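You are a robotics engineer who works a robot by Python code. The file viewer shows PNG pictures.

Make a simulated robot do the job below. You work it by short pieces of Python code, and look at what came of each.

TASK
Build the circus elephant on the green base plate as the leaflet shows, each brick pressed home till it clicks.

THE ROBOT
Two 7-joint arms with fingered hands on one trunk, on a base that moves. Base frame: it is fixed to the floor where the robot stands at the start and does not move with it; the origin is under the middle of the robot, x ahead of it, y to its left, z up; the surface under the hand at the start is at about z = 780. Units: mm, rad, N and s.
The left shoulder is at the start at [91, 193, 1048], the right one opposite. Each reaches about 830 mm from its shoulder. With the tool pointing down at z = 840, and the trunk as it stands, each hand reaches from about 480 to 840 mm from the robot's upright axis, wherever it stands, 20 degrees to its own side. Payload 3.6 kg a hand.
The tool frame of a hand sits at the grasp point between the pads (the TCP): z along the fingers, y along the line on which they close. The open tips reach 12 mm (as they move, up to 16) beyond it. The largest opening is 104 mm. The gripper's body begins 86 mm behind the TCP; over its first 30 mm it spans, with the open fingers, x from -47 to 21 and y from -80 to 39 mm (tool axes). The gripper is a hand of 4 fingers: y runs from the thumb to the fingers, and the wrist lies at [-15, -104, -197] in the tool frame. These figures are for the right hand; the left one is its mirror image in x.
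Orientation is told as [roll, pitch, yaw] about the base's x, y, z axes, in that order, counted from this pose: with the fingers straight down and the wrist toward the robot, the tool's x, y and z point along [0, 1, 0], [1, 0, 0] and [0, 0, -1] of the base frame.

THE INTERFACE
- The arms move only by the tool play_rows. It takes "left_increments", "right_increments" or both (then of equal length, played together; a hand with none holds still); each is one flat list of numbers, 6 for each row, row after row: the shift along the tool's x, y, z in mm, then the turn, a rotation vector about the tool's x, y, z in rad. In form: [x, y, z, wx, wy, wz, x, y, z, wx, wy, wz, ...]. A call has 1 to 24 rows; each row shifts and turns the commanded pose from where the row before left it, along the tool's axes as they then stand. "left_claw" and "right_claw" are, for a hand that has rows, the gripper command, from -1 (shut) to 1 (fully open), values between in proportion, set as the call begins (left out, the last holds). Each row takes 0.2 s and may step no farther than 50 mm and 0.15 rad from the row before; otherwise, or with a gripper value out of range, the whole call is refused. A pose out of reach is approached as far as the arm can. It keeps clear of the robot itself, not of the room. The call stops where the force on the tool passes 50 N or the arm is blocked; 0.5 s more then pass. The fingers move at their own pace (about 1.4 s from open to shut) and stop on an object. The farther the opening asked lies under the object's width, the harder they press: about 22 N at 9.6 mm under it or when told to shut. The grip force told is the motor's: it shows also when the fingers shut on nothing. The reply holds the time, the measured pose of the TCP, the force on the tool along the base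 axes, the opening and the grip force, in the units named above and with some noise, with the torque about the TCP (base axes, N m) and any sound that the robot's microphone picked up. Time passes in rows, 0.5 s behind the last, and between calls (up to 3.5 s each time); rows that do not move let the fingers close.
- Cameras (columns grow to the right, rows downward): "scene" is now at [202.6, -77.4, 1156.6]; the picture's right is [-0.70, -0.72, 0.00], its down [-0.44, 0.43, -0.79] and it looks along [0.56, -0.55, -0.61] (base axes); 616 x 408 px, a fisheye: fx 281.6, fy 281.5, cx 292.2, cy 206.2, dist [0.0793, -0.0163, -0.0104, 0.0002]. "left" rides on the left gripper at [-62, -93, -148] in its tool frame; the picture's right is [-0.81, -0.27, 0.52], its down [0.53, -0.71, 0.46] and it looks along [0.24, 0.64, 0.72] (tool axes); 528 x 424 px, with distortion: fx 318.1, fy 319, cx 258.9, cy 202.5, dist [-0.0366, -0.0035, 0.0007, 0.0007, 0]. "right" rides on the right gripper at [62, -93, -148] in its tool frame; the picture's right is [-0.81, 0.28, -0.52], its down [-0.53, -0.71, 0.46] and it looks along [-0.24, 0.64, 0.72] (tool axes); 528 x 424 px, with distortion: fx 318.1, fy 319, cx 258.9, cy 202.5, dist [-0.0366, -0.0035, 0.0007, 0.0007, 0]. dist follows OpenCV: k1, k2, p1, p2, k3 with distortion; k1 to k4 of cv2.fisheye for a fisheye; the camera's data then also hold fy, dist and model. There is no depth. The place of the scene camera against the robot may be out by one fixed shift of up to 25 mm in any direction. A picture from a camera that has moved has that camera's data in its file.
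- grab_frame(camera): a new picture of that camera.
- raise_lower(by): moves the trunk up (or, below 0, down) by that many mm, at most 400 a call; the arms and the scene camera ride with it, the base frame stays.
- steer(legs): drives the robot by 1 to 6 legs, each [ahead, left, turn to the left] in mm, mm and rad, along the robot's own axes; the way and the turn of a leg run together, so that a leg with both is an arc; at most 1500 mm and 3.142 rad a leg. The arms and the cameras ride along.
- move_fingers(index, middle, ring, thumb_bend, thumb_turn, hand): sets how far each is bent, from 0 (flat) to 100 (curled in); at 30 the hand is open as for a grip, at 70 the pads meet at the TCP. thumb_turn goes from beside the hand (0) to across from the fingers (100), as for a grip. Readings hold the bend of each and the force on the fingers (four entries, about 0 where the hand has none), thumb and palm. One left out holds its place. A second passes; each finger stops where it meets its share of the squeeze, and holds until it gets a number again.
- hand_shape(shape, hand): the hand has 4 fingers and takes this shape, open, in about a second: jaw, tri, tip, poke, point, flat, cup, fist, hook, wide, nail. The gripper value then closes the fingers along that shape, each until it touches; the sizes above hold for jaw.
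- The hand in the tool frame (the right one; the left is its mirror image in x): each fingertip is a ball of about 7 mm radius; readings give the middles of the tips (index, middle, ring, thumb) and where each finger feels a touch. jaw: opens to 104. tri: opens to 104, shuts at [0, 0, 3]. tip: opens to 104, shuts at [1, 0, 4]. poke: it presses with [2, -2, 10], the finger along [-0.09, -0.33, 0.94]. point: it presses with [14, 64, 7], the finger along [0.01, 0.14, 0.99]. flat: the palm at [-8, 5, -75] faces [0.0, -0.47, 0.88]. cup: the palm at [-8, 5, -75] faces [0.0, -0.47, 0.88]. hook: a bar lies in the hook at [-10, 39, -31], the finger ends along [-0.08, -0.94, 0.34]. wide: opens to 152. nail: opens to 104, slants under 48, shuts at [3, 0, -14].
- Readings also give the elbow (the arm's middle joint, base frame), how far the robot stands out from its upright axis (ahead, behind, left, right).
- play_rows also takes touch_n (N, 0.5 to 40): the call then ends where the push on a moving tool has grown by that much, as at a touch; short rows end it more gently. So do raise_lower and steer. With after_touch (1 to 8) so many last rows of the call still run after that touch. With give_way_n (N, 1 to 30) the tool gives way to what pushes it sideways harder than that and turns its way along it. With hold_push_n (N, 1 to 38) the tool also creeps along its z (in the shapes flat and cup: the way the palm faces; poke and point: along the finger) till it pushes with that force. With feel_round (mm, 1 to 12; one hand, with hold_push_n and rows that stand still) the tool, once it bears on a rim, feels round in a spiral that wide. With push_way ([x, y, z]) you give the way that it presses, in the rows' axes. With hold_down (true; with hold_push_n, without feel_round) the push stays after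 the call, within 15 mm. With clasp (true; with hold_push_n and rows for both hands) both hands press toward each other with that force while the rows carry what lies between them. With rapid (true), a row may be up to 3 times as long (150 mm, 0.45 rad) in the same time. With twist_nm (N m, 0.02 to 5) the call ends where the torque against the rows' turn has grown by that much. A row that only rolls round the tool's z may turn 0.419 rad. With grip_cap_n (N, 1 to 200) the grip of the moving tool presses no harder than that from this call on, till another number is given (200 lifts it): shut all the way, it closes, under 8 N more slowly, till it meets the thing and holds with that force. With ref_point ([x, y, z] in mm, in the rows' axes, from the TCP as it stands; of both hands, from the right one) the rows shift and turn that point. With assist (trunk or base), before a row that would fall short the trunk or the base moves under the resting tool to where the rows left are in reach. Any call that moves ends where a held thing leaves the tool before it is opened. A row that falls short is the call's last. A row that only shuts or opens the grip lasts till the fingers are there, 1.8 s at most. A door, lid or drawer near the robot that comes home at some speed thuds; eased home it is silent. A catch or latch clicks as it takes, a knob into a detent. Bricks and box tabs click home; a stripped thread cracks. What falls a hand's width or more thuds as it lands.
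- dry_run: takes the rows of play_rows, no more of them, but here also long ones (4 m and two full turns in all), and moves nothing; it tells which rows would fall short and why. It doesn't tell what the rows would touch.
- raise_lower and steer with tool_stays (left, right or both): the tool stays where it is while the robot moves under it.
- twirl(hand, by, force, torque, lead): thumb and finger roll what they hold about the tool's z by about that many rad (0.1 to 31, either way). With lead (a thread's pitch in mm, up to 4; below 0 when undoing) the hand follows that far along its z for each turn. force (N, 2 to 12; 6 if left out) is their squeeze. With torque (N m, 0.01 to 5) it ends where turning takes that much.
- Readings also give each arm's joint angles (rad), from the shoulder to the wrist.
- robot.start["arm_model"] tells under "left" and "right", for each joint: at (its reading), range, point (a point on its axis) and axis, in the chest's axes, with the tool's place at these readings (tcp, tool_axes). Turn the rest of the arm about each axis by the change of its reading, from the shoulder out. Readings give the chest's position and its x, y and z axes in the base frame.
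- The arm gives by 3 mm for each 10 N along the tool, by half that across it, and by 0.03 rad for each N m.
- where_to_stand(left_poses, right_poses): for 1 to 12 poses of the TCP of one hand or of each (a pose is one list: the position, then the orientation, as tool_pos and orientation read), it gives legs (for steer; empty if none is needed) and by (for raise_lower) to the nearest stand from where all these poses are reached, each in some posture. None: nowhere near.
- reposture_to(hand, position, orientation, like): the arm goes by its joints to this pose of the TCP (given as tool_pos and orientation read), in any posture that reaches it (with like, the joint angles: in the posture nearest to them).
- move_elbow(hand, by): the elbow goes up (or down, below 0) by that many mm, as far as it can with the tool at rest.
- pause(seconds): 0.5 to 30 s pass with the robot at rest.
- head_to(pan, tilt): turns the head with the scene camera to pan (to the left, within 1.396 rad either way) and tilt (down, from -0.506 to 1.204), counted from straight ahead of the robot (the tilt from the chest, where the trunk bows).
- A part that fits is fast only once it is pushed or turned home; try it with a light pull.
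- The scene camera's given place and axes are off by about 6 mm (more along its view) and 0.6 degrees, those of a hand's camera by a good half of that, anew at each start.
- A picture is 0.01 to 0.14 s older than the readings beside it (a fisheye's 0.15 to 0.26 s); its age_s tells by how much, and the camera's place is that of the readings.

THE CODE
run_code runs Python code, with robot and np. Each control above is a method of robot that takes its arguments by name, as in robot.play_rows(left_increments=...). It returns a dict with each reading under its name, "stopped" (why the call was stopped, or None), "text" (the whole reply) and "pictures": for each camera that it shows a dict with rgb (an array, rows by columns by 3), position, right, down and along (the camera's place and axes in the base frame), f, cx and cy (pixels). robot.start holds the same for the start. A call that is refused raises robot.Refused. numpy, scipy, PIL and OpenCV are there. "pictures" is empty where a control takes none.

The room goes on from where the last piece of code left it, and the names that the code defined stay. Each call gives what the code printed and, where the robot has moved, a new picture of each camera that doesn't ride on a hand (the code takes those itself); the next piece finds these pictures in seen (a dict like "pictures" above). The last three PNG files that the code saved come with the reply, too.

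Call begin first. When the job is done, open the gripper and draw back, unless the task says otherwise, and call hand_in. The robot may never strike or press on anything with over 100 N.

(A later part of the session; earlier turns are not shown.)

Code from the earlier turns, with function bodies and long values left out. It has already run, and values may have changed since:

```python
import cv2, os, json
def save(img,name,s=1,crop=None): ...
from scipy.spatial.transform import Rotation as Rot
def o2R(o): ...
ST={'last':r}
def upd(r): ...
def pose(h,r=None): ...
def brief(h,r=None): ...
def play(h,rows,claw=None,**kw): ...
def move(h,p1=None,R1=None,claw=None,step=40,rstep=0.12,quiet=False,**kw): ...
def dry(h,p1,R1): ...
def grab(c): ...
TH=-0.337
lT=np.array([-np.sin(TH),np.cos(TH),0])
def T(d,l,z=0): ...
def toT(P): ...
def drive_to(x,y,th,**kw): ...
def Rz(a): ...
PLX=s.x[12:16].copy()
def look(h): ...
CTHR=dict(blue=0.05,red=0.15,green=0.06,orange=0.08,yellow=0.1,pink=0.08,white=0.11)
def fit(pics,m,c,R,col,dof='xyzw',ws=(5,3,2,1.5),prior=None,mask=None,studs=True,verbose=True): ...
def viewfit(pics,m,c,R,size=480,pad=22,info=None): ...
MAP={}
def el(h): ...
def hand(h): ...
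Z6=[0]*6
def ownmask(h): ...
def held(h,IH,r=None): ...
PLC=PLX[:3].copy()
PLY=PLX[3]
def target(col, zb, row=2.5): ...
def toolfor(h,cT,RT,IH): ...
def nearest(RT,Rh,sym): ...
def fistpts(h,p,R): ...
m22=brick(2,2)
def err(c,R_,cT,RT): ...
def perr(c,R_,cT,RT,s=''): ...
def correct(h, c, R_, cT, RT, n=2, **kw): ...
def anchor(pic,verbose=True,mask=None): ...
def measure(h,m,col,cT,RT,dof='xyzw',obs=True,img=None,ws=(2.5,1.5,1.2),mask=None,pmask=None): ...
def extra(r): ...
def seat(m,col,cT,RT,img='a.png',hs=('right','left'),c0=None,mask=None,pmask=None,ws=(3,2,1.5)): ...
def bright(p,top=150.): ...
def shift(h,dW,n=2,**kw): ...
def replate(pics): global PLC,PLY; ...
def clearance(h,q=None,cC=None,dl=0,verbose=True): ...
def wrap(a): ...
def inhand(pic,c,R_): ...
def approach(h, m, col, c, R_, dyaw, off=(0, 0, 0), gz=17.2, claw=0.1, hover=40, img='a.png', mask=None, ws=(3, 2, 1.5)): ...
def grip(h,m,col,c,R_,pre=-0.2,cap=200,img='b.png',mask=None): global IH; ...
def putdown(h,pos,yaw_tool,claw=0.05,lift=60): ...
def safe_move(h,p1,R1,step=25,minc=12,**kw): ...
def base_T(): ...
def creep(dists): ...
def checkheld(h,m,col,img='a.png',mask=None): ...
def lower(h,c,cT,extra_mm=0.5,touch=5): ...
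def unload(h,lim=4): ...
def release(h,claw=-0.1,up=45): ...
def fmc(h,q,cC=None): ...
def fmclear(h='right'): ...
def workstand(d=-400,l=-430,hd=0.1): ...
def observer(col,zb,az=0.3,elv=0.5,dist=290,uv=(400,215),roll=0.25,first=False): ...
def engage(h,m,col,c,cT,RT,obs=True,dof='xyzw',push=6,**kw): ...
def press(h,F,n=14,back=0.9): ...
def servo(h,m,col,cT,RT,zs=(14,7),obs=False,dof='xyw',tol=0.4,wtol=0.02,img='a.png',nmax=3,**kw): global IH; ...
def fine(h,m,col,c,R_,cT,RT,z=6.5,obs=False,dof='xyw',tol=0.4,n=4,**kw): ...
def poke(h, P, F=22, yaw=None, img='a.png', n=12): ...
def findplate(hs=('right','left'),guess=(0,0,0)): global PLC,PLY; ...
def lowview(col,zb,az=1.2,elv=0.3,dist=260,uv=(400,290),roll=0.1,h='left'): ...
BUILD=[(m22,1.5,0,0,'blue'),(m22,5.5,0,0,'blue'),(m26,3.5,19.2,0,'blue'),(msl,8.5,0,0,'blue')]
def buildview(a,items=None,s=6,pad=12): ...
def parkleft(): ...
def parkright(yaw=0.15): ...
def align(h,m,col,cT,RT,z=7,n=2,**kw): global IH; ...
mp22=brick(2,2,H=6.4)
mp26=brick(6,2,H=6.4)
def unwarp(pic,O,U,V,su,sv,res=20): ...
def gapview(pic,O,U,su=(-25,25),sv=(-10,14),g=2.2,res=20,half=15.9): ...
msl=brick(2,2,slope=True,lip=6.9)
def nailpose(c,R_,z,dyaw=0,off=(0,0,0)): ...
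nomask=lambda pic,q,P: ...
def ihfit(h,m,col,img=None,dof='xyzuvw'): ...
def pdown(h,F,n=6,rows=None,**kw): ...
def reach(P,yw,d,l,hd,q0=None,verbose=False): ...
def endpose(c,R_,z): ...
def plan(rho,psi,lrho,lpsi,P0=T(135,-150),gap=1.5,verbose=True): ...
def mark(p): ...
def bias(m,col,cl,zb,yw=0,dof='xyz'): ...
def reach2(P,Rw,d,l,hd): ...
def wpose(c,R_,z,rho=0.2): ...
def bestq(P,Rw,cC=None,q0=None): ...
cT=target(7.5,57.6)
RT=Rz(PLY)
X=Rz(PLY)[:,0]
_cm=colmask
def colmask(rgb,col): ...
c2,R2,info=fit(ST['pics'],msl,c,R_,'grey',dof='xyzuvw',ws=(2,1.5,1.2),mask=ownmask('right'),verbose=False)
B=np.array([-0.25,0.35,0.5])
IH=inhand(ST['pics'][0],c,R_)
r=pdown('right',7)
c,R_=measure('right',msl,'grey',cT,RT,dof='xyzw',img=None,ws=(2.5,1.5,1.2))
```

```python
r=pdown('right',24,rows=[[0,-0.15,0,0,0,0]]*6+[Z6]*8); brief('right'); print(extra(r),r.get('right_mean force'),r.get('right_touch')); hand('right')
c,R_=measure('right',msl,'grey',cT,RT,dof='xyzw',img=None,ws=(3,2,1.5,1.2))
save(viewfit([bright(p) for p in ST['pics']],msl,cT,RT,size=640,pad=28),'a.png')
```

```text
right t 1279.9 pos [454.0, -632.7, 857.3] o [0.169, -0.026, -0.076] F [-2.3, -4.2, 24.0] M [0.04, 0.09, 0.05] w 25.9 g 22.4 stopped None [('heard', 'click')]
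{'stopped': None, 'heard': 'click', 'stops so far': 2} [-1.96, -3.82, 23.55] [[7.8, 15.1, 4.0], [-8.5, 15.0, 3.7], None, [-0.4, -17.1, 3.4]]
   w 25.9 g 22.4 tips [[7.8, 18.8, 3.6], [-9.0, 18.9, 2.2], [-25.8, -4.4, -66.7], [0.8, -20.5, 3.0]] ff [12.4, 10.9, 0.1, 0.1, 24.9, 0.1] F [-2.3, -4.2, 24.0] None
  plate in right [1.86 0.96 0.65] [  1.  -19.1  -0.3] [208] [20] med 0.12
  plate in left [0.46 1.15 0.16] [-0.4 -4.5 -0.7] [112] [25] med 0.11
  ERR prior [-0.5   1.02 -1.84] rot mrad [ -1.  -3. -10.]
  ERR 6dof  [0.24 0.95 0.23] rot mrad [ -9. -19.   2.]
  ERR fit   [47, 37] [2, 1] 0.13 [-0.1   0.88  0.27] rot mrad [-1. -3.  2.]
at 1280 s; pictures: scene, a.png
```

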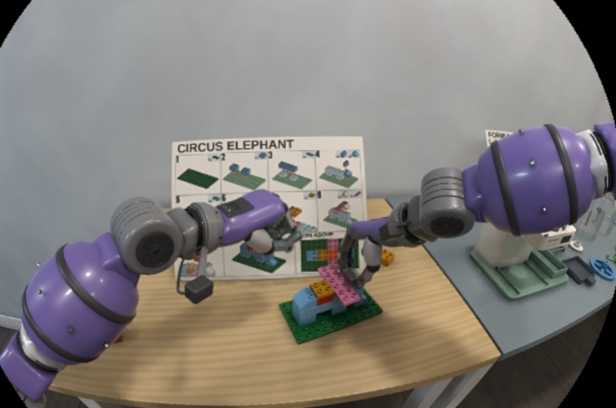

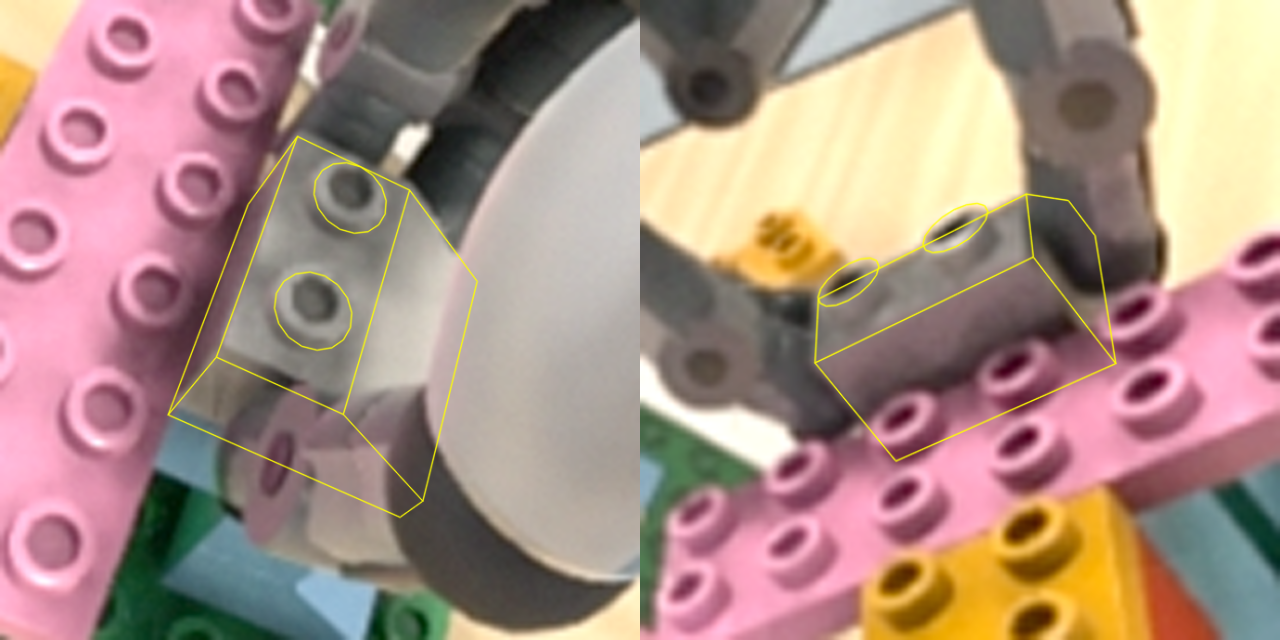

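```python
unload('right'); r=play('right',[Z6]*4,claw=-0.15); hand('right'); r=shift('right',[0,0,45]+6*X,n=5,touch_n=4); print(extra(r))
move('right',pose('right')[0]+[0,0,5],o2R([0,0,PLY+np.pi/2]),quiet=True)
c,R_=seat(msl,'grey',cT,RT,c0=cT+[0,0,0.5],img=None); bias(mp26,'pink',5.5,57.6,np.pi/2,dof='xyzuv'); replate(ST['pics'])
save(viewfit([bright(p) for p in ST['pics']],msl,cT,RT,size=640,pad=28),'a.png')
BUILD.append((msl,7.5,57.6,0,'grey'))
```

```text
unload [0.5, -1.6, 11.7] None
    unload [2.9, -1.2, 7.7] None
    unload [0.9, 0.7, 6.6] None
    unload [0.1, 1.2, 3.9] None
   w 44.6 g 0.0 tips [[7.9, 28.9, 3.7], [-8.7, 28.3, 4.0], [-24.3, -6.9, -54.3], [0.6, -31.6, 2.9]] ff [0.0, 0.1, 0.1, 0.0, 0.1, 0.1] F [-0.1, -0.7, 0.3] None
{'stopped': None, 'stops so far': 2}
  plate in right [ 0.91  0.97 -0.8 ] [ 1.5  1.3 -2.3] [176] [23] med 0.11
  plate in left [1.07 1.2  0.19] [-1.  -3.5 -1.4] [111] [25] med 0.10
  ERR seat [117, 60] [2, 1] 0.12 [-0.09  0.29  0.3 ] rot mrad [ 8.  3. -2.]
  bias pink [-0.28  0.    0.44] [137, 113] [12, 12] 0.15
plate now [ 452.86 -595.26  788.72] [ 178.85 -553.24  788.72] -1.631 moved [12.66 15.25  0.  ]
at 1288 s; pictures: scene, a.png
```

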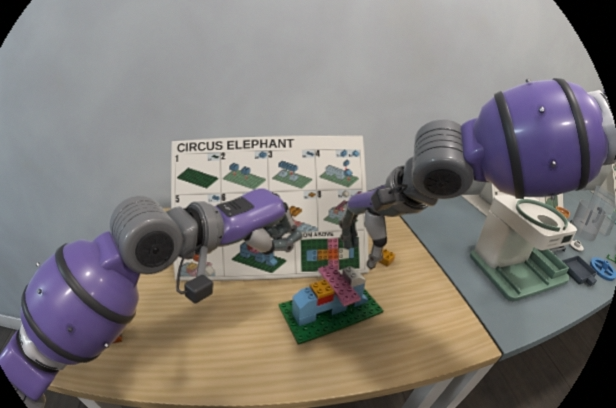

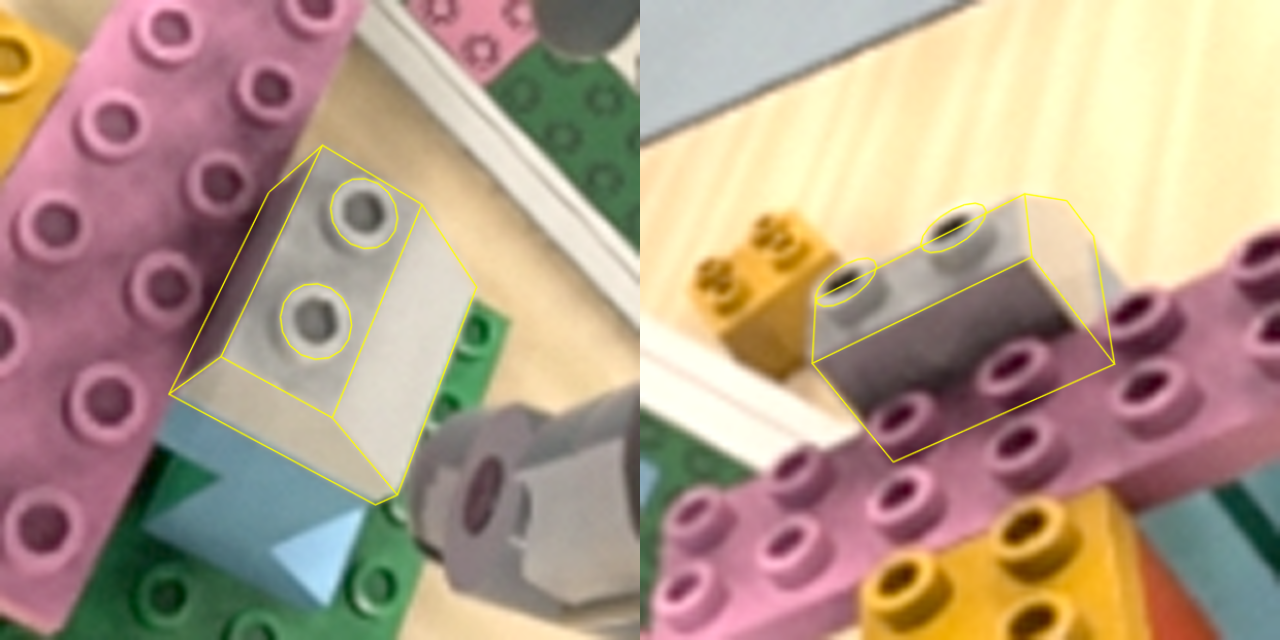

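```python
parkleft(); parkright()
P=T(-400,30); drive_to(P[0],P[1],TH+0.1); upd(robot.head_to(pan=-0.3,tilt=0.7))
c,y=MAP['orange']; R_=Rz(y)
move('right',c+[0,0,70],o2R([0,0,y]),claw=0.1,quiet=True); el('right')
g=look('right'); c,R_,info=fit([g],m22,c,R_,'orange',dof='xyw',ws=(8,5,3,2,1.5),mask=ownmask('right'))
assert info['ne'][0]>50
c,R_=approach('right',m22,'orange',c,R_,0,gz=19.6,claw=0.1,hover=45)
```

```text
tcp [   2.56 -219.61  997.3 ] elbow [-382.47   54.92 1110.1 ] wrist [-131.6   -89.28 1119.86] q [1.351, 1.792, -0.557, 2.438, 1.993, -0.419, -0.286]
   tcp [ 100.1  -597.19  918.8 ] elbow [-154.1  -857.59 1220.2 ] wrist [   4.12 -637.83 1116.54] q [0.124, 2.222, 0.506, 2.281, 1.328, -0.784, 1.176]
[106.3, 157.1, -0.25] None
   tcp [ 132.37 -145.83  846.5 ] elbow [-130.6  -384.51 1181.5 ] wrist [  36.74 -192.72 1043.1 ] q [-0.072, 2.155, 0.428, 2.175, 1.121, -0.614, 1.091]
fit [ 540.71 -195.61  778.  ] rpy [0.0, 0.0, -0.011] [104] [3] med 0.10 sd [0.07 0.07 0.1 ]
fit [ 541.09 -195.19  778.  ] rpy [0.0, 0.0, -0.01] [82] [3] med 0.09 sd [0.08 0.09 0.13]
fit [ 540.36 -194.88  778.  ] rpy [0.0, 0.0, -0.012] [76] [3] med 0.09 sd [0.1  0.09 0.14]
fit [ 540.85 -195.92  778.  ] rpy [0.0, 0.0, -0.012] [78] [4] med 0.08 sd [0.07 0.08 0.1 ]
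  in tool [ 1.08  1.14 20.38] yaw err -0.001 None [0.4, -0.6, -0.6]
at 1304 s; pictures: scene, a.png
```

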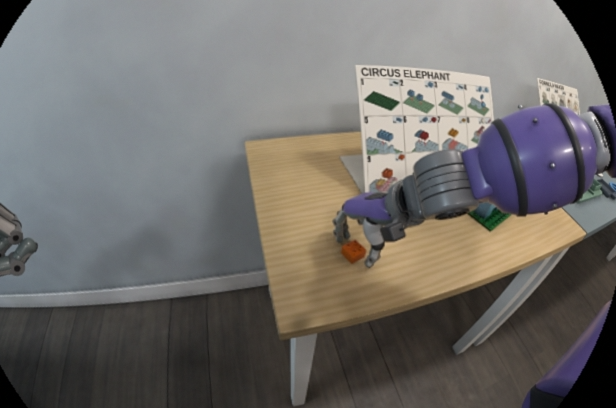

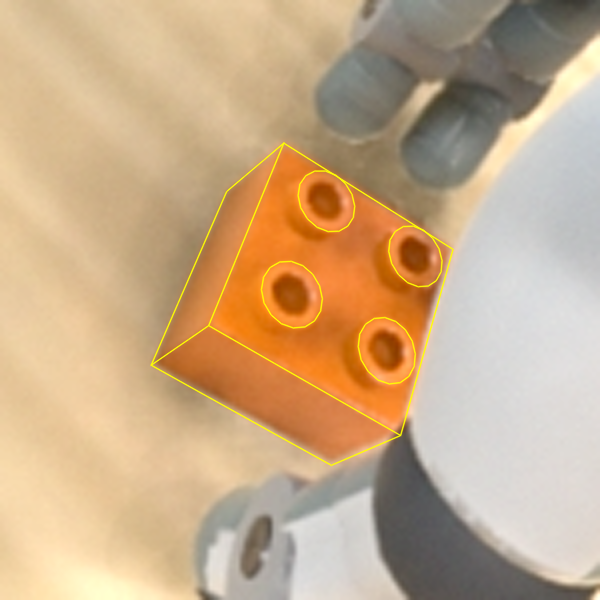

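```python
play('right',[[0.5,0.55,0.35,0,0,0]]*2)
c,R_=grip('right',m22,'orange',c,R_)
shift('right',[0,0,14],n=4); ihfit('right',m22,'orange'); upd(robot.pause(seconds=2)); _=ihfit('right',m22,'orange','a.png')
```

```text
w 28.9 g 5.3 tips [[9.2, 19.7, 4.4], [-8.1, 20.9, 5.0], [-24.8, -6.8, -57.1], [-0.3, -22.6, 2.9]] ff [2.6, 1.4, 0.0, 0.0, 3.9, 0.0] F [-0.4, 0.0, 0.6] None
   w 23.4 g 21.7 tips [[10.3, 18.8, 3.4], [-8.3, 19.7, 3.7], [-25.5, -6.4, -63.9], [0.0, -20.9, 3.5]] ff [11.0, 9.7, 0.0, 0.0, 20.7, 0.0] F [-1.5, 0.2, 0.4] None
fit [ 540.75 -195.27  778.  ] rpy [0.0, 0.0, 0.04] [73] [4] med 0.14 sd [0.08 0.09 0.13]
  IH [ 0.39 -0.47 19.46] [-3.14  0.    1.52] [[9.7, 15.1, 4.3], [-7.8, 16.2, 3.7], None, [0.6, -16.1, 3.0]]
  shift in tool [-0.67  0.92  1.57] rot mrad [ -9. -17.  61.] [82] [4] [[8.8, 15.4, 3.5], [-9.6, 15.1, 3.1], None, [0.9, -16.5, 2.6]] 
  shift in tool [-0.93  1.28  2.31] rot mrad [-0. -2. 25.] [89] [4] [[9.1, 14.5, 4.8], [-8.9, 14.9, 3.9], None, [0.9, -14.9, 3.1]]
at 1313 s; pictures: scene, b.png, a.png
```

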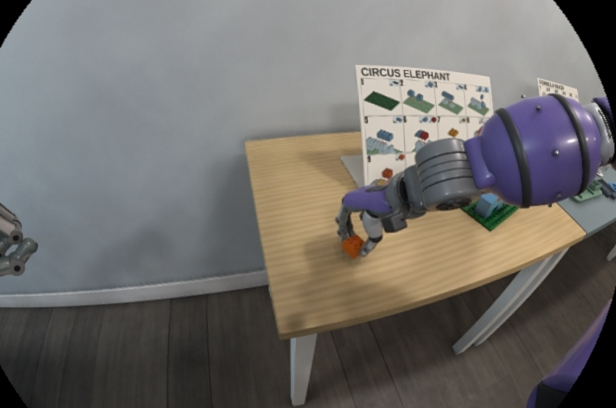

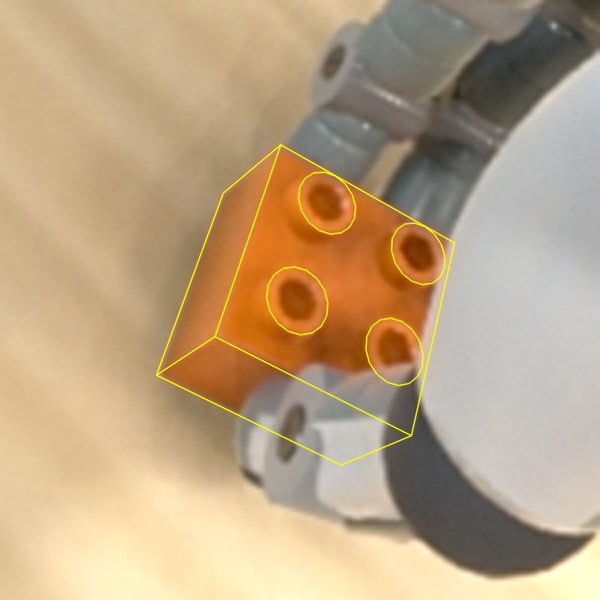

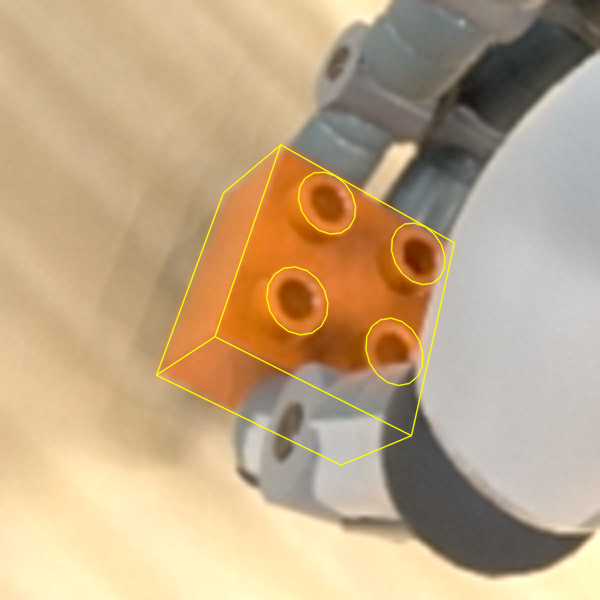

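```python
shift('right',[0,0,100],n=6); parkright(); workstand(l=-435); hand('right'); ihfit('right',m22,'orange')
cT=target(5.5,64.0); ch,Rh=held('right',IH); RT=nearest(Rz(PLY),Rh,4); X=Rz(PLY)[:,0]; Y=Rz(PLY)[:,1]
p,Rt=toolfor('right',cT+[0,0,32]-4*X,RT,IH)
r=move('right',p+[0,0,15],Rt,step=20); r=move('right',p,Rt,step=20); el('right'); clearance('right')
observer(5.5,74,first=True)
c,R_=measure('right',m22,'orange',cT,RT,dof='xyzuvw',img=None,ws=(3,2,1.5,1.2)); bias(mp26,'pink',5.5,57.6,np.pi/2)
save(viewfit([bright(p) for p in ST['pics']],m22,c,R_,size=640,pad=28),'a.png')
```

```text
tcp [ 110.73 -116.44  919.3 ] elbow [-154.64 -363.69 1228.4 ] wrist [   9.54 -154.   1115.81] q [0.147, 2.258, 0.466, 2.274, 1.321, -0.749, 1.196]
[-56.5, -300.7, -0.244] None
   w 22.7 g 21.5 tips [[8.9, 19.5, 4.2], [-7.7, 20.4, 3.7], [-24.4, -3.9, -65.2], [1.0, -21.0, 3.1]] ff [11.9, 9.9, 0.1, 0.0, 21.8, 0.0] F [-0.2, -0.2, 0.3] None
  shift in tool [-0.45  0.88  1.83] rot mrad [ 2.  1. 45.] [79] [4] [[8.5, 15.7, 3.8], [-8.6, 14.7, 3.9], None, [0.5, -16.2, 3.2]] 
right t 1323.7 pos [453.0, -600.2, 914.4] o [-0.004, 0.0, -0.109] F [0.2, 1.2, -0.2] M [0.0, -0.02, 0.02] w 22.7 g 22.2 stopped None []
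right t 1324.3 pos [453.2, -600.1, 899.2] o [-0.003, -0.002, -0.109] F [-0.2, -0.2, 0.3] M [-0.01, -0.01, 0.0] w 23.2 g 22.1 stopped None []
   tcp [ 180.77 -557.7   899.2 ] elbow [ -84.68 -808.05 1202.7 ] wrist [  81.78 -595.49 1096.81] q [-0.22, 2.379, 0.747, 1.977, 1.325, -0.777, 1.155]
   leaflet [(108, 'mid'), (112, 'idx'), (118, 'knuckle')] wall [(397, 'knuckle'), (409, 'mid'), (414, 'idx')]
left t 1325.5 pos [413.5, -260.1, 1000.0] o [0.131, -0.599, -1.361] F [0.2, -0.1, -0.3] M [0.03, -0.02, 0.06] w 0.0 g 0.0 stopped None []
   tcp [  30.88 -249.95 1000.  ] elbow [-312.06   72.6  1037.  ] wrist [ -82.13  -86.35 1103.77] q [1.129, 1.482, -0.29, 2.316, 2.04, -0.578, -0.496]
   tcp [ 190.26 -439.62  936.6 ] elbow [-96.78 -84.56 915.2 ] wrist [  78.46 -275.09 1039.53] q [1.587, 0.517, -0.827, 1.845, 1.115, -0.812, -0.096]
  plate in right [ 0.31 -0.04 -0.56] [ 0.4 -1.3 -0.4] [209] [24] med 0.10
  plate in left [-0.15 -0.44  0.3 ] [-2.7 -6.2 -1. ] [200] [29] med 0.13
  ERR prior [-3.19 -0.64 32.82] rot mrad [-6. -0. -5.]
  ERR 6dof  [-3.11 -1.52 33.4 ] rot mrad [-30.  -6. -61.]
  ERR fit   [43, 66] [3, 4] 0.17 [-3.11 -1.52 33.4 ] rot mrad [-30.  -6. -61.]
  bias pink [-0.09  0.28  0.49] [123, 110] [6, 12] 0.18
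at 1329 s; pictures: scene, a.png
```

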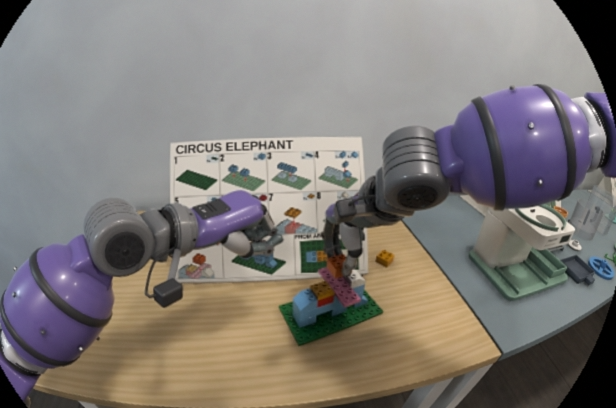

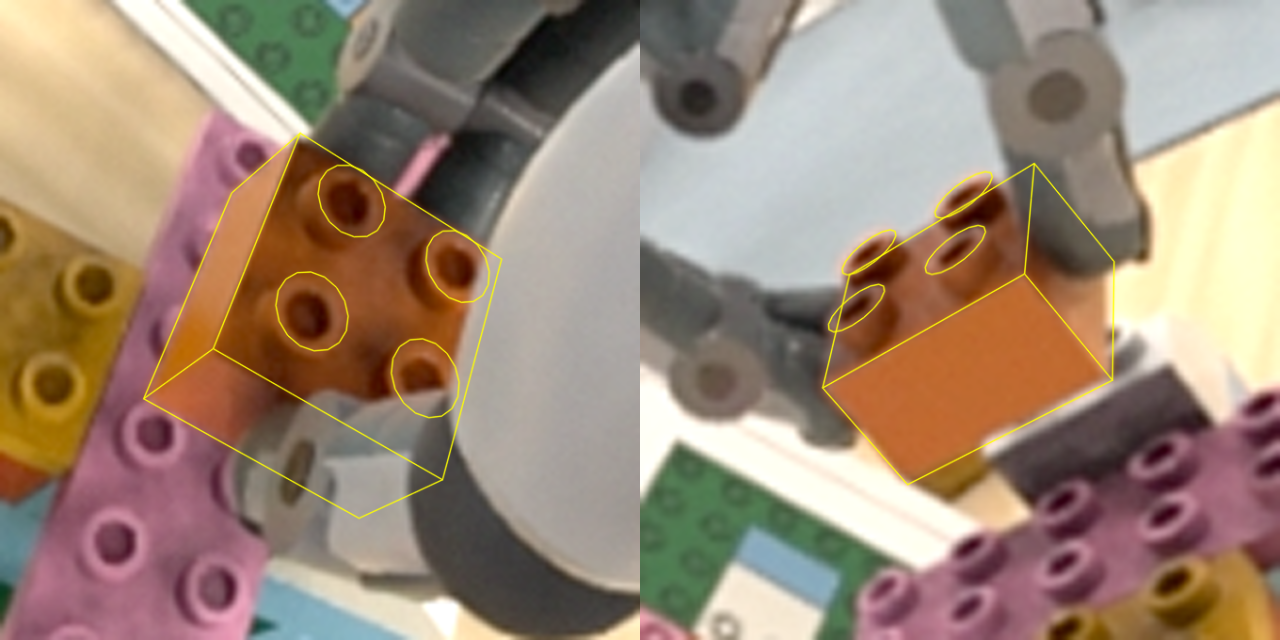

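```python
IH=inhand(ST['pics'][0],c,R_)
r=correct('right',c,R_,cT-2.3*X+[0,0,19],Rot.from_rotvec(Rz(PLY)@np.array([-0.012,0,-0.005])).as_matrix()@RT,n=4,touch_n=3); print(r['stopped'])
c,R_=measure('right',m22,'orange',cT,RT,dof='xyzuvw',img=None,ws=(2.5,1.5,1.2))
e,w=err(c,R_,cT,RT); IH=inhand(ST['pics'][0],c,R_)
if e[0]<-0.8 and abs(w[2])<0.045:
    r=shift('right',[0,0,7.5-e[2]],n=6,touch_n=2.5); print(r['stopped'])
    c,R_=measure('right',m22,'orange',cT,RT,dof='xyzuvw',img=None,ws=(2.5,1.5,1.2))
bias(mp26,'pink',5.5,57.6,np.pi/2)
save(viewfit([bright(p) for p in ST['pics']],m22,c,R_,size=640,pad=28),'a.png')
```

```text
None
  plate in right [-0.38  0.39 -0.39] [-1.4 -1.5  0.1] [230] [24] med 0.10
  plate in left [-0.14 -0.39  0.26] [-2.5 -6.6 -1.5] [191] [28] med 0.12
  ERR prior [-3.06  1.2  18.24] rot mrad [-11.   4.  -7.]
  ERR 6dof  [-2.99  1.38 18.14] rot mrad [ 1. -3.  8.]
  ERR fit   [50, 42] [3, 4] 0.12 [-2.99  1.38 18.14] rot mrad [ 1. -3.  8.]
None
  plate in right [ 0.24 -0.26 -0.44] [-0.5 -0.9 -0.4] [240] [24] med 0.10
  plate in left [-0.05 -0.48  0.22] [-3.1 -7.8 -1.2] [198] [28] med 0.12
  ERR prior [-3.3   0.63  6.8 ] rot mrad [ 2. -4.  8.]
  ERR 6dof  [-4.19  0.6   6.75] rot mrad [-0. 10. 13.]
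  ERR fit   [40, 49] [4, 4] 0.14 [-4.19  0.6   6.75] rot mrad [-0. 10. 13.]
  bias pink [0.02 0.19 0.64] [110, 116] [5, 4] 0.17
at 1333 s; pictures: scene, a.png
```

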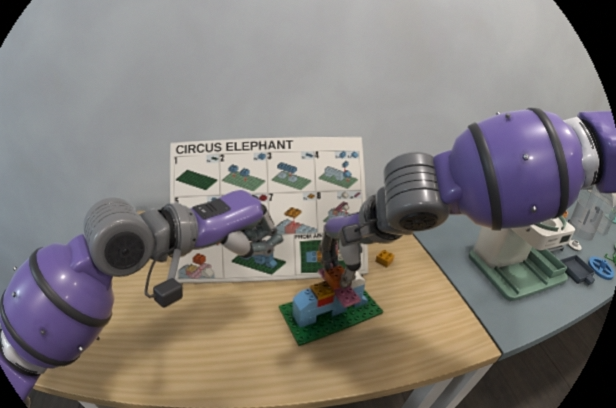

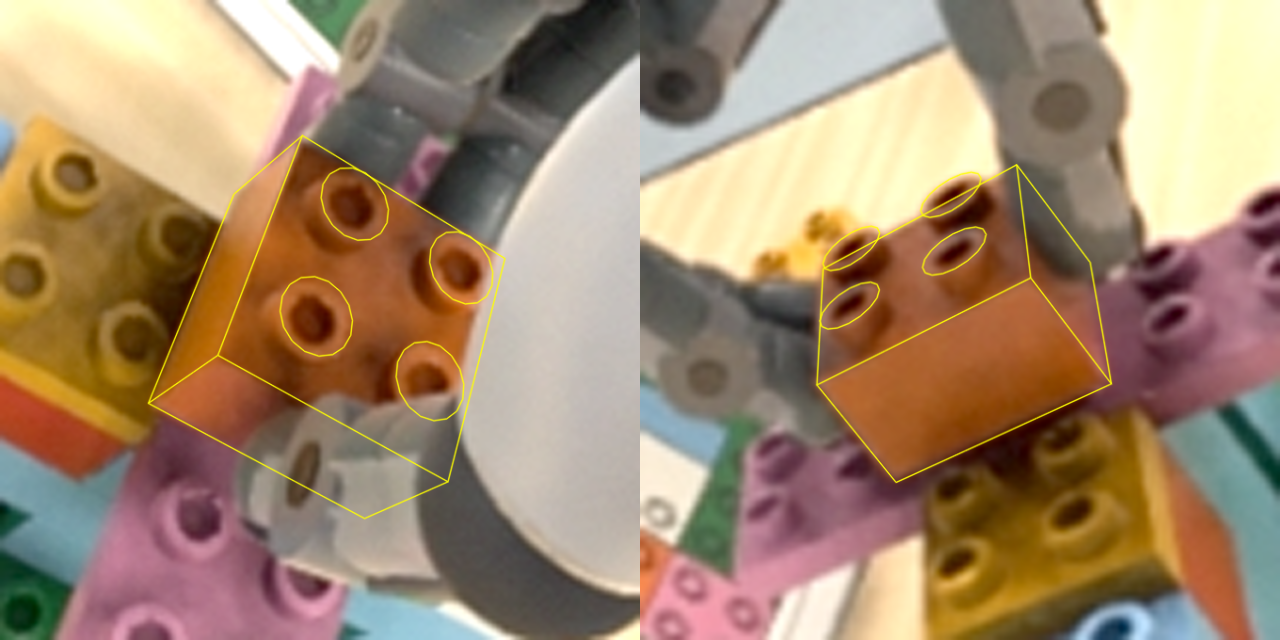

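```python
B=np.array([-0.1,0.3,0.5]); IH=inhand(ST['pics'][0],c,R_)
for i in range(4):
    e,w=err(c,R_,cT,RT); e=e-B
    if np.abs(e[:2]).max()<0.4: break
    k=0.75 if abs(e[0])>2 else 0.85
    shift('right',Rz(PLY)@np.array([-e[0]*k,-e[1]*k,0]),n=2,touch_n=2.5)
    c,R_=measure('right',m22,'orange',cT,RT,dof='xyzw',img=None,ws=(2,1.5,1.2))
bias(mp26,'pink',5.5,57.6,np.pi/2); bias(mp22,'yellow',3.5,57.6)
save(viewfit([bright(p) for p in ST['pics']],m22,c,R_,size=640,pad=28),'a.png')
```

```text
plate in right [ 0.31  0.38 -0.74] [-0.1 -0.1 -0.1] [244] [24] med 0.10
  plate in left [-0.05 -0.56  0.14] [-2.9 -7.6 -1. ] [203] [27] med 0.13
  ERR prior [-1.41  0.57  6.66] rot mrad [-1. 10. 13.]
  ERR 6dof  [-0.93  0.67  6.56] rot mrad [ 5. -8.  3.]
  ERR fit   [42, 62] [3, 4] 0.13 [-1.07  0.62  6.62] rot mrad [-0. 10.  5.]
  plate in right [ 0.35  0.37 -0.75] [-0.1  0.6 -0.1] [247] [24] med 0.10
  plate in left [-0.08 -0.51  0.2 ] [-3.  -7.4 -1.6] [189] [28] med 0.11
  ERR prior [-1.41  0.51  6.63] rot mrad [ 0. 10. 13.]
  ERR 6dof  [-0.67  0.74  6.59] rot mrad [  2.   2. -13.]
  ERR fit   [32, 47] [4, 4] 0.18 [-1.17  0.61  6.86] rot mrad [  0.  10. -15.]
  plate in right [ 0.13 -1.   -0.47] [-1.2 -2.7  1.8] [239] [24] med 0.11
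  plate in left [-0.29 -1.64  0.12] [-3.6 -8.2  0. ] [190] [28] med 0.14
  ERR prior [-0.34  0.62  6.73] rot mrad [-2. 11. 12.]
  ERR 6dof  [0.19 0.73 6.85] rot mrad [ 5. 15. -8.]
  ERR fit   [30, 57] [3, 4] 0.14 [0.3  0.64 6.76] rot mrad [ -2.  11. -12.]
  bias pink [0.09 0.29 0.59] [119, 124] [5, 4] 0.17
  bias yellow [0.49 0.65 0.07] [73, 61] [4, 4] 0.14
at 1336 s; pictures: scene, a.png
```

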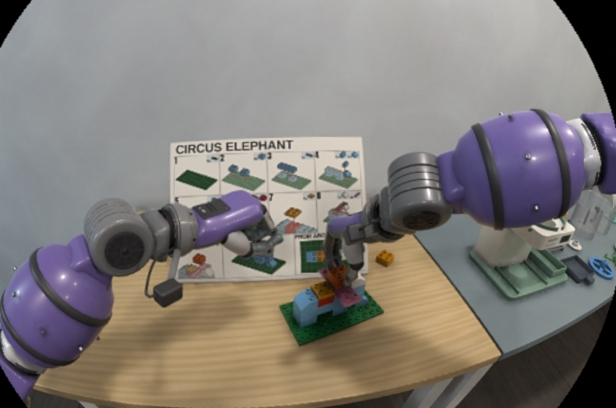

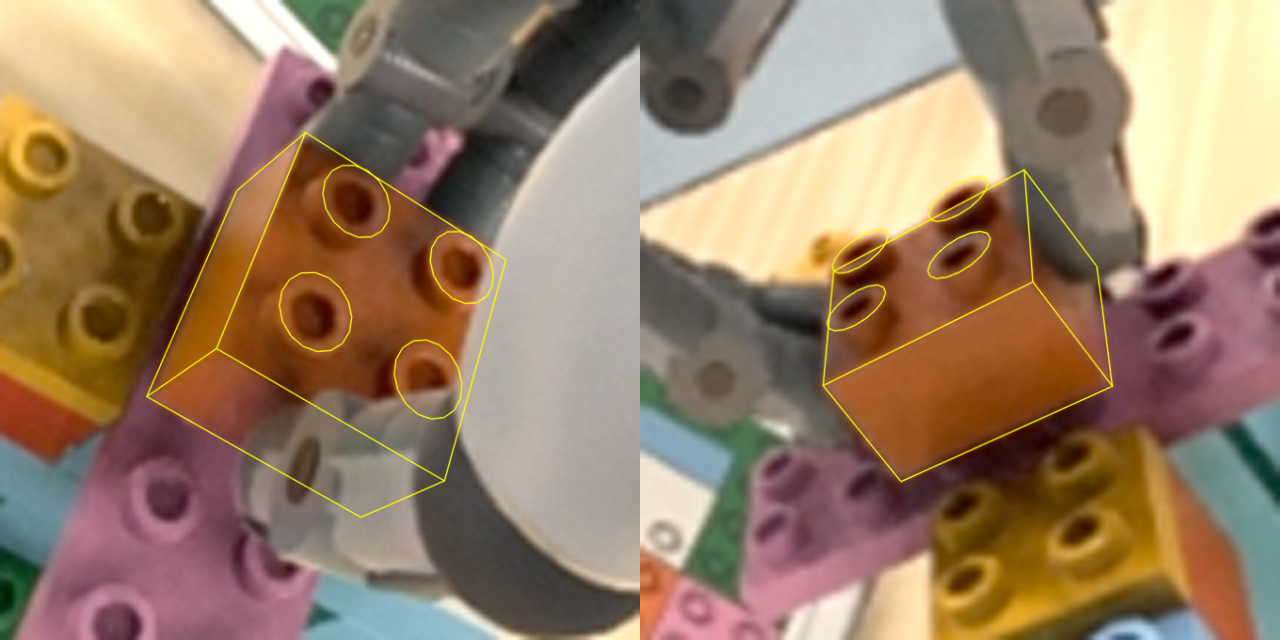

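```python
IH=inhand(ST['pics'][0],c,R_)
r=shift('right',[0,0,-6],n=9,touch_n=4); brief('right')
r=pdown('right',7); brief('right'); print(extra(r),r.get('right_touch'))
c,R_=measure('right',m22,'orange',cT,RT,dof='xyzw',img=None,ws=(2.5,1.5,1.2)); bias(mp26,'pink',5.5,57.6,np.pi/2)
save(viewfit([bright(p) for p in ST['pics']],m22,c,R_,size=640,pad=28),'a.png')
```

```text
right t 1338.8 pos [453.4, -605.6, 870.2] o [0.009, -0.013, -0.055] F [0.0, 0.1, 1.0] M [-0.05, 0.01, -0.05] w 23.6 g 21.8 stopped stopped in row 9 (right hand): the force on the tool changed by as much as was asked; the commanded pose now lies on the row's line, as far along as the tool got []
right t 1340.4 pos [455.1, -605.0, 870.1] o [0.009, -0.019, -0.058] F [-0.7, -1.4, 5.7] M [0.02, 0.02, -0.02] w 23.8 g 22.2 stopped None []
{'stopped': None, 'stops so far': 2} [[10.1, 14.7, 3.9], [-9.3, 14.6, 2.9], None, [0.5, -16.5, 2.8]]
  plate in right [ 0.61 -1.21 -0.47] [ 0.5 -1.8  6.9] [255] [24] med 0.10
  plate in left [ 0.1  -1.88  0.05] [-2.1 -7.3  7.4] [177] [28] med 0.13
  ERR prior [-0.31  0.31  2.72] rot mrad [  4.  10. -15.]
  ERR 6dof  [0.24 0.28 3.22] rot mrad [ -4. -11. -11.]
  ERR fit   [34, 54] [4, 4] 0.15 [-0.21  0.38  3.36] rot mrad [ 4. 10. -9.]
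  bias pink [0.03 0.23 0.61] [126, 101] [3, 4] 0.12
at 1341 s; pictures: scene, a.png
```

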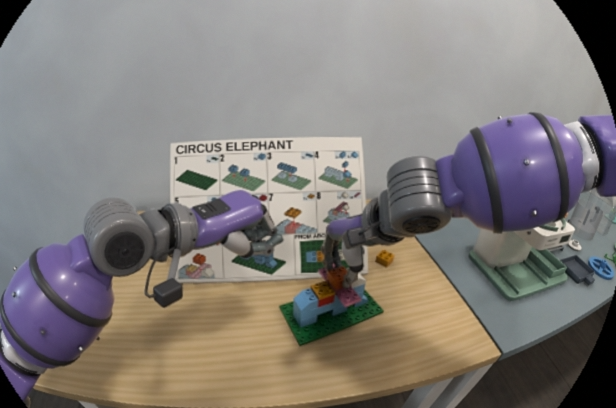

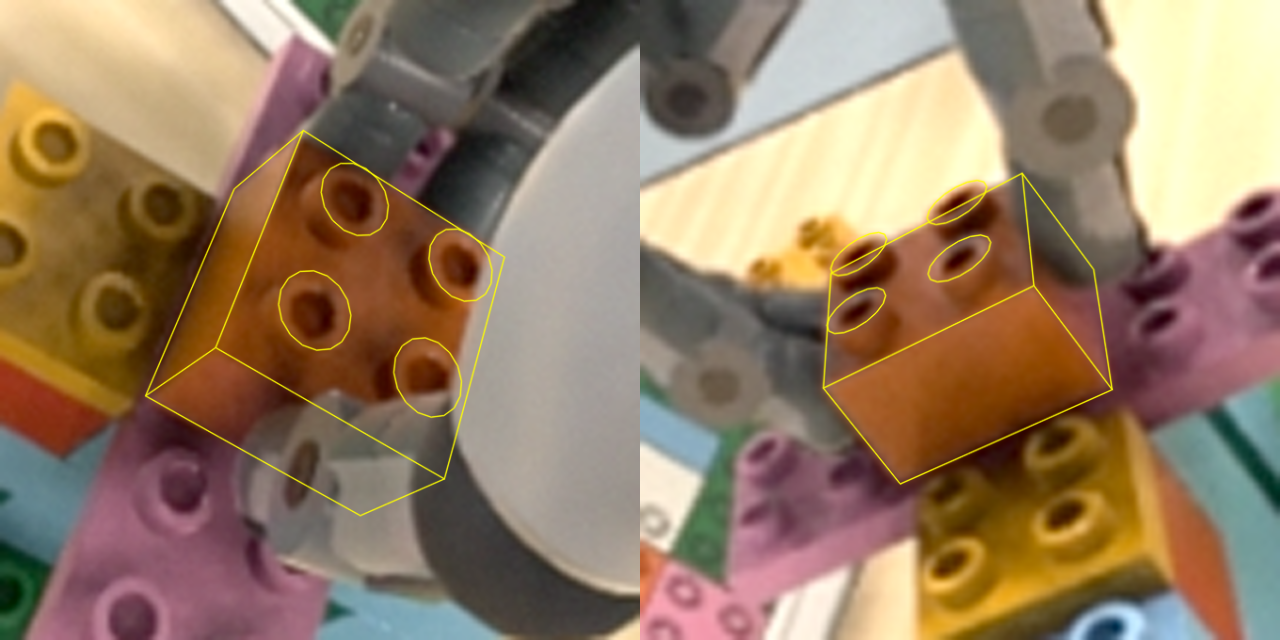

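```python
r=pdown('right',13,n=7); brief('right'); print(extra(r),r.get('right_touch'))
release('right',claw=-0.1,up=45)
c,R_=seat(m22,'orange',cT,RT,c0=cT+[0,0,1.8],img=None); bias(mp26,'pink',5.5,57.6,np.pi/2); replate(ST['pics'])
save(viewfit([bright(p) for p in ST['pics']],m22,c,R_,size=640,pad=28),'a.png')
```

```text
right t 1342.5 pos [455.1, -604.8, 867.4] o [0.009, -0.019, -0.059] F [-2.4, -1.2, 12.1] M [0.04, 0.07, -0.09] w 23.7 g 22.3 stopped None [('heard', 'click')]
{'stopped': None, 'heard': 'click', 'stops so far': 2} [[9.4, 15.0, 3.9], [-9.1, 15.4, 2.4], None, [0.1, -17.4, 2.6]]
    unload [-1.1, -0.3, 6.4] None
    unload [-0.8, 1.6, 3.9] None
   w 46.6 g 0.1 tips [[8.7, 31.5, 5.8], [-9.3, 31.3, 3.8], [-24.6, -7.1, -55.5], [0.6, -32.0, 3.1]] ff [0.0, 0.0, 0.0, 0.0, 0.1, 0.1] F [0.5, 0.8, 0.6] None
{'stopped': None, 'stops so far': 2}
  plate in right [ 1.02 -2.07  0.49] [ 1.  -0.1 11.7] [218] [25] med 0.11
  plate in left [ 0.53 -2.5   0.32] [-2.3 -7.4 11.8] [183] [28] med 0.16
  ERR seat [67, 51] [4, 3] 0.15 [0.01 0.52 0.28] rot mrad [19.  1.  5.]
  bias pink [-0.11  0.16  0.46] [139, 88] [8, 8] 0.21
plate now [ 453.59 -597.54  788.72] [ 180.3  -555.15  788.72] -1.6192 moved [13.39 12.97  0.  ]
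at 1348 s; pictures: scene, a.png
```

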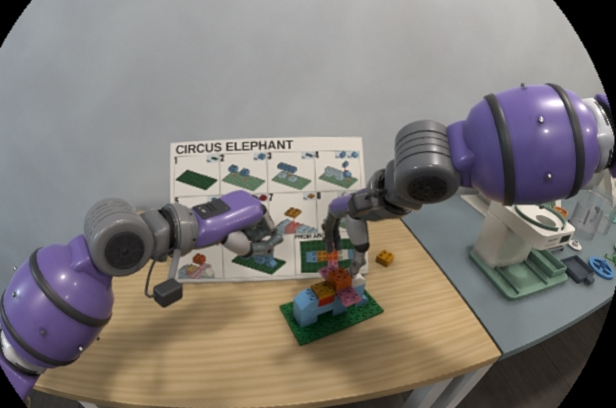

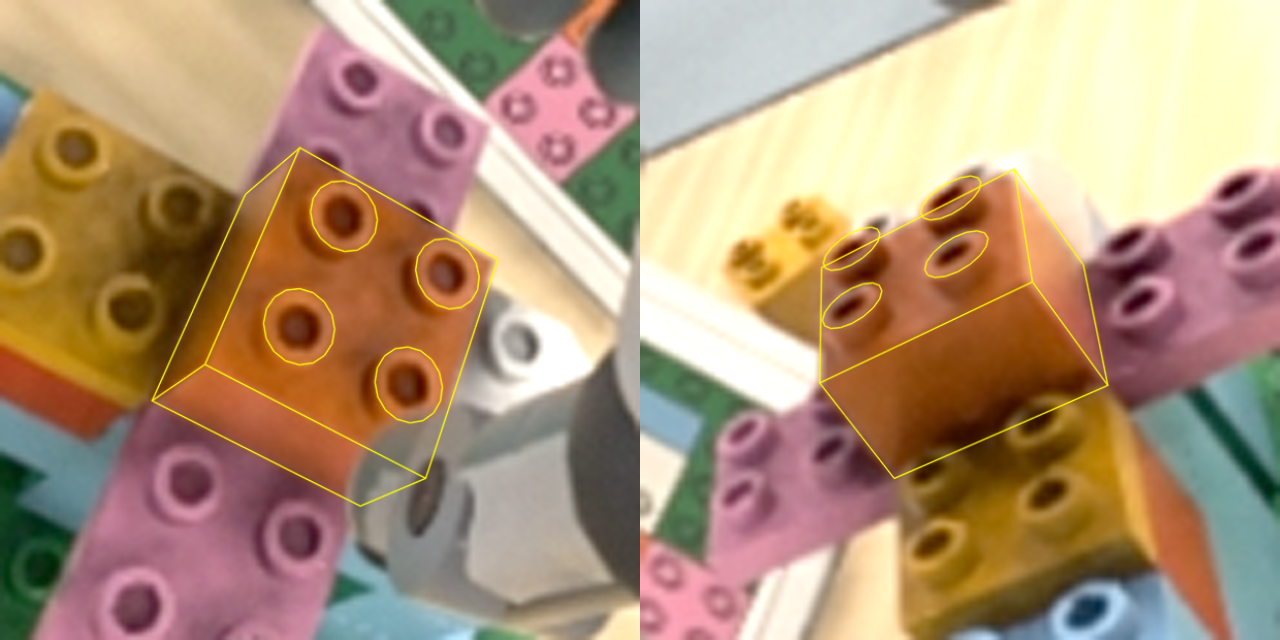

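```python
BUILD.append((m22,5.5,64.0,0,'orange'))
p,_=pose('right'); move('right',p+[0,0,50],quiet=True); move('right',T(80,-760,980),o2R([0,0,TH+0.25]),quiet=True); el('right'); fmclear()
pp,Rl=lowview(5,40,1.2); print(toT(pp)); _=dry('left',pp,Rl)
```

```text
   tcp [  77.9  -761.58  976.7 ] elbow [-242.02 -934.49 1045.2 ] wrist [ -20.27 -801.55 1173.83] q [0.435, 1.494, 0.648, 2.114, 1.522, -1.4, 0.365]
   formula maker (145, 'ring')
[ 115.01 -500.55  904.03] [ 0.28 -0.95 -0.39] min z 863.9140908830047
[ 115.01 -500.55  904.03]
every row is in reach
left fingertips at the last pose, as now bent (base frame): [[360.0, -509.0, 932.0], [367.0, -496.0, 932.0], [369.0, -479.0, 935.0], [393.0, -543.0, 926.0]]
at 1350 s; pictures: scene
```

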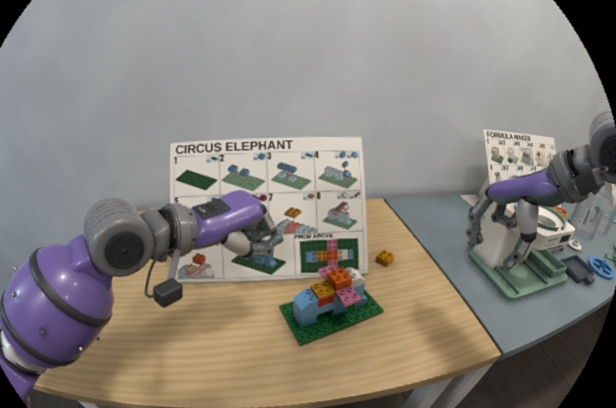

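```python
BP=np.vstack([target(cl,zb)+np.vstack([m['V'],m['S']])@Rz(PLY+yw).T for m,cl,zb,yw,_ in BUILD])
def fclear(pp,Rl):
    F=fistpts('left',pp,Rl); return np.linalg.norm(F[:,None]-BP[None],axis=2).min().round(0)
pp,Rl=lowview(5,42,1.2,0.3,300); print(fclear(pp,Rl)); _=dry('left',pp,Rl)
p0,R0=pose('left')
mid=pp+[0,0,50]+40*lT
for t in np.linspace(0,1,6): print(fclear(p0+(mid-p0)*t,Rot.from_rotvec(t*Rot.from_matrix(Rl@R0.T).as_rotvec()).as_matrix()@R0),end=' ')
r=move('left',mid,Rl,step=20,touch_n=4); r=move('left',pp,Rl,step=15,touch_n=4); el('left')
upd(robot.pause(seconds=0.5)); a=anchor(look('left'))
save(buildview(a,s=4),'a.png')
```

```text
[  76.92 -497.41  917.85] [ 0.28 -0.95 -0.39] min z 877.7348991494583
113.0
every row is in reach
left fingertips at the last pose, as now bent (base frame): [[326.0, -493.0, 946.0], [332.0, -480.0, 946.0], [334.0, -464.0, 949.0], [359.0, -527.0, 940.0]]
113.0 112.0 115.0 123.0 134.0 147.0 left t 1355.6 pos [386.9, -470.3, 968.6] o [0.279, -0.946, -0.721] F [0.3, 0.0, 0.4] M [-0.02, -0.03, 0.0] w 0.0 g 0.1 stopped None []
left t 1358.6 pos [376.5, -508.8, 915.3] o [0.283, -0.952, -0.727] F [-0.8, 0.6, -0.3] M [0.03, 0.04, -0.04] w 0.0 g 0.1 stopped None []
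   tcp [  78.2  -496.89  915.3 ] elbow [-191.41 -221.24  772.7 ] wrist [-139.07 -451.08  944.68] q [1.038, 0.108, -1.152, 2.281, -0.819, -1.306, 0.684]
  plate in left [-0.41  0.41 -0.  ] [-0.7  2.5 -3.6] [156] [33] med 0.10
at 1360 s; pictures: scene, a.png
```

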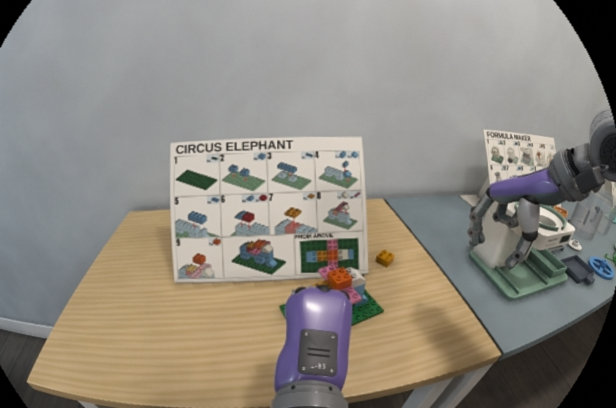

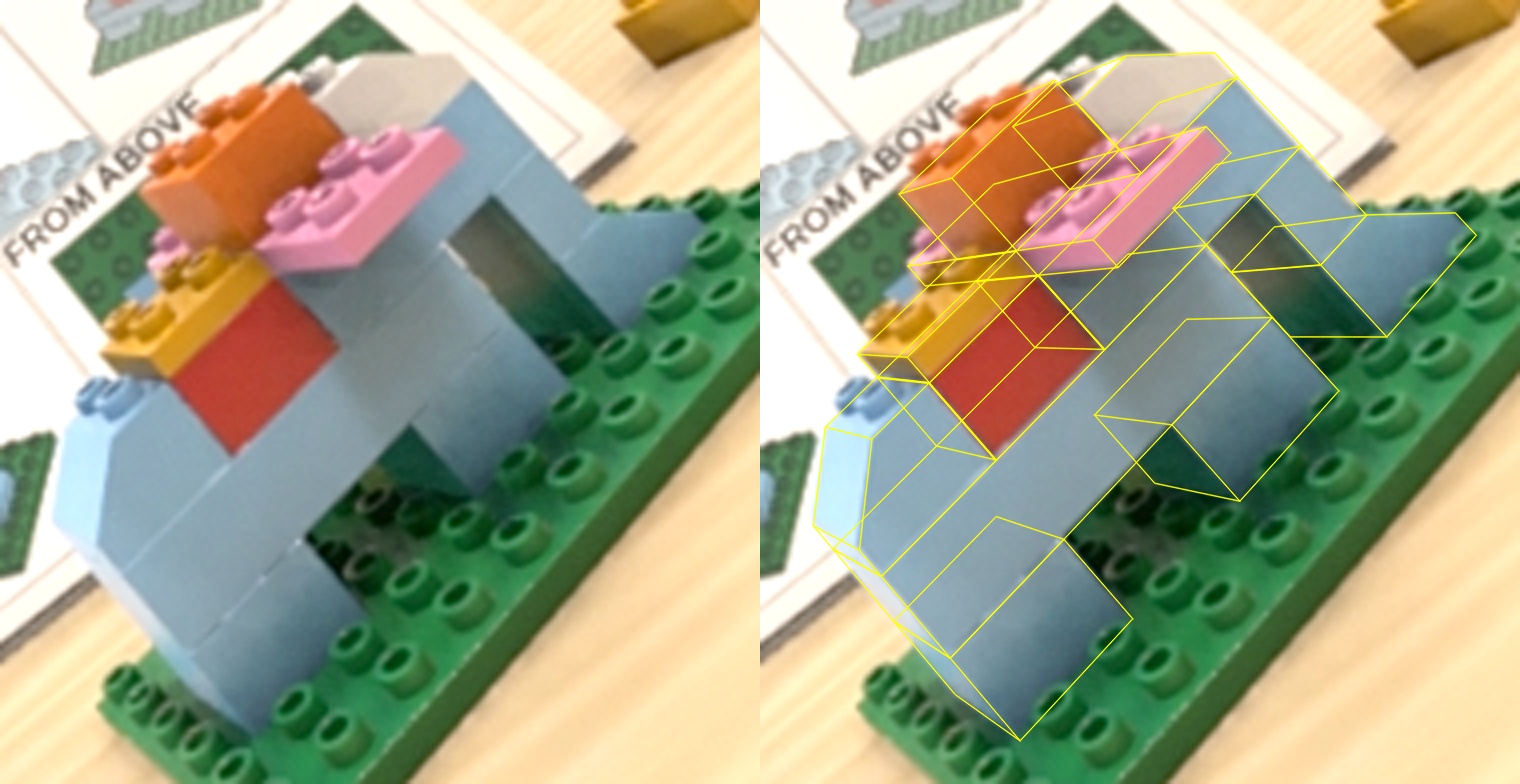

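```python
r=move('left',mid+[0,0,20],Rl,step=20,touch_n=4,quiet=True)
parkleft()
upd(robot.hand_shape(shape='jaw',hand='left')); upd(robot.hand_shape(shape='jaw',hand='right'))
play('left',[Z6]*2,claw=1); play('right',[Z6]*2,claw=1); hand('left'); hand('right'); el('left'); el('right'); fmclear()
upd(robot.head_to(pan=-0.25,tilt=0.5)); upd(robot.pause(seconds=2))
print('plate start',PLX,'now',PLC,PLY)
s=grab('scene'); im=np.asarray(s['rgb'])[120:360,150:420]
save(cv2.resize(im,None,fx=4,fy=4,interpolation=cv2.INTER_CUBIC),'a.png')
```

```text
tcp [  74.09 -442.81 1046.6 ] elbow [-106.33 -240.59  835.  ] wrist [-139.53 -390.7  1079.98] q [1.326, 0.005, -0.846, 2.513, -0.37, -1.651, 0.356]
   w 103.9 g 0.1 tips [[-6.0, 58.3, 2.9], [10.5, 59.2, 3.4], [26.5, 59.2, 0.1], [0.3, -58.9, 1.8]] ff [0.0, 0.0, 0.1, 0.0, 0.0, 0.0] F [-0.4, -0.1, -0.2] None
   w 97.6 g 0.0 tips [[6.2, 57.1, 2.3], [-10.5, 59.4, 3.9], [-27.8, 59.8, 0.5], [0.5, -59.6, 1.8]] ff [0.0, 0.0, 0.0, 0.1, 0.1, 0.1] F [0.4, 0.0, 0.4] None
   tcp [  74.15 -442.68 1046.5 ] elbow [-106.33 -240.59  835.  ] wrist [-139.51 -390.84 1079.7 ] q [1.326, 0.005, -0.848, 2.512, -0.372, -1.651, 0.356]
   tcp [  78.69 -761.09  975.4 ] elbow [-239.86 -933.1  1045.9 ] wrist [ -19.55 -801.36 1174.22] q [0.433, 1.499, 0.646, 2.112, 1.522, -1.4, 0.365]
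   formula maker (145, 'ring')
plate start [ 440.2  -610.51  788.72   -1.7 ] now [ 453.59 -597.54  788.72] -1.6192126224148757
at 1373 s; pictures: scene, a.png
```

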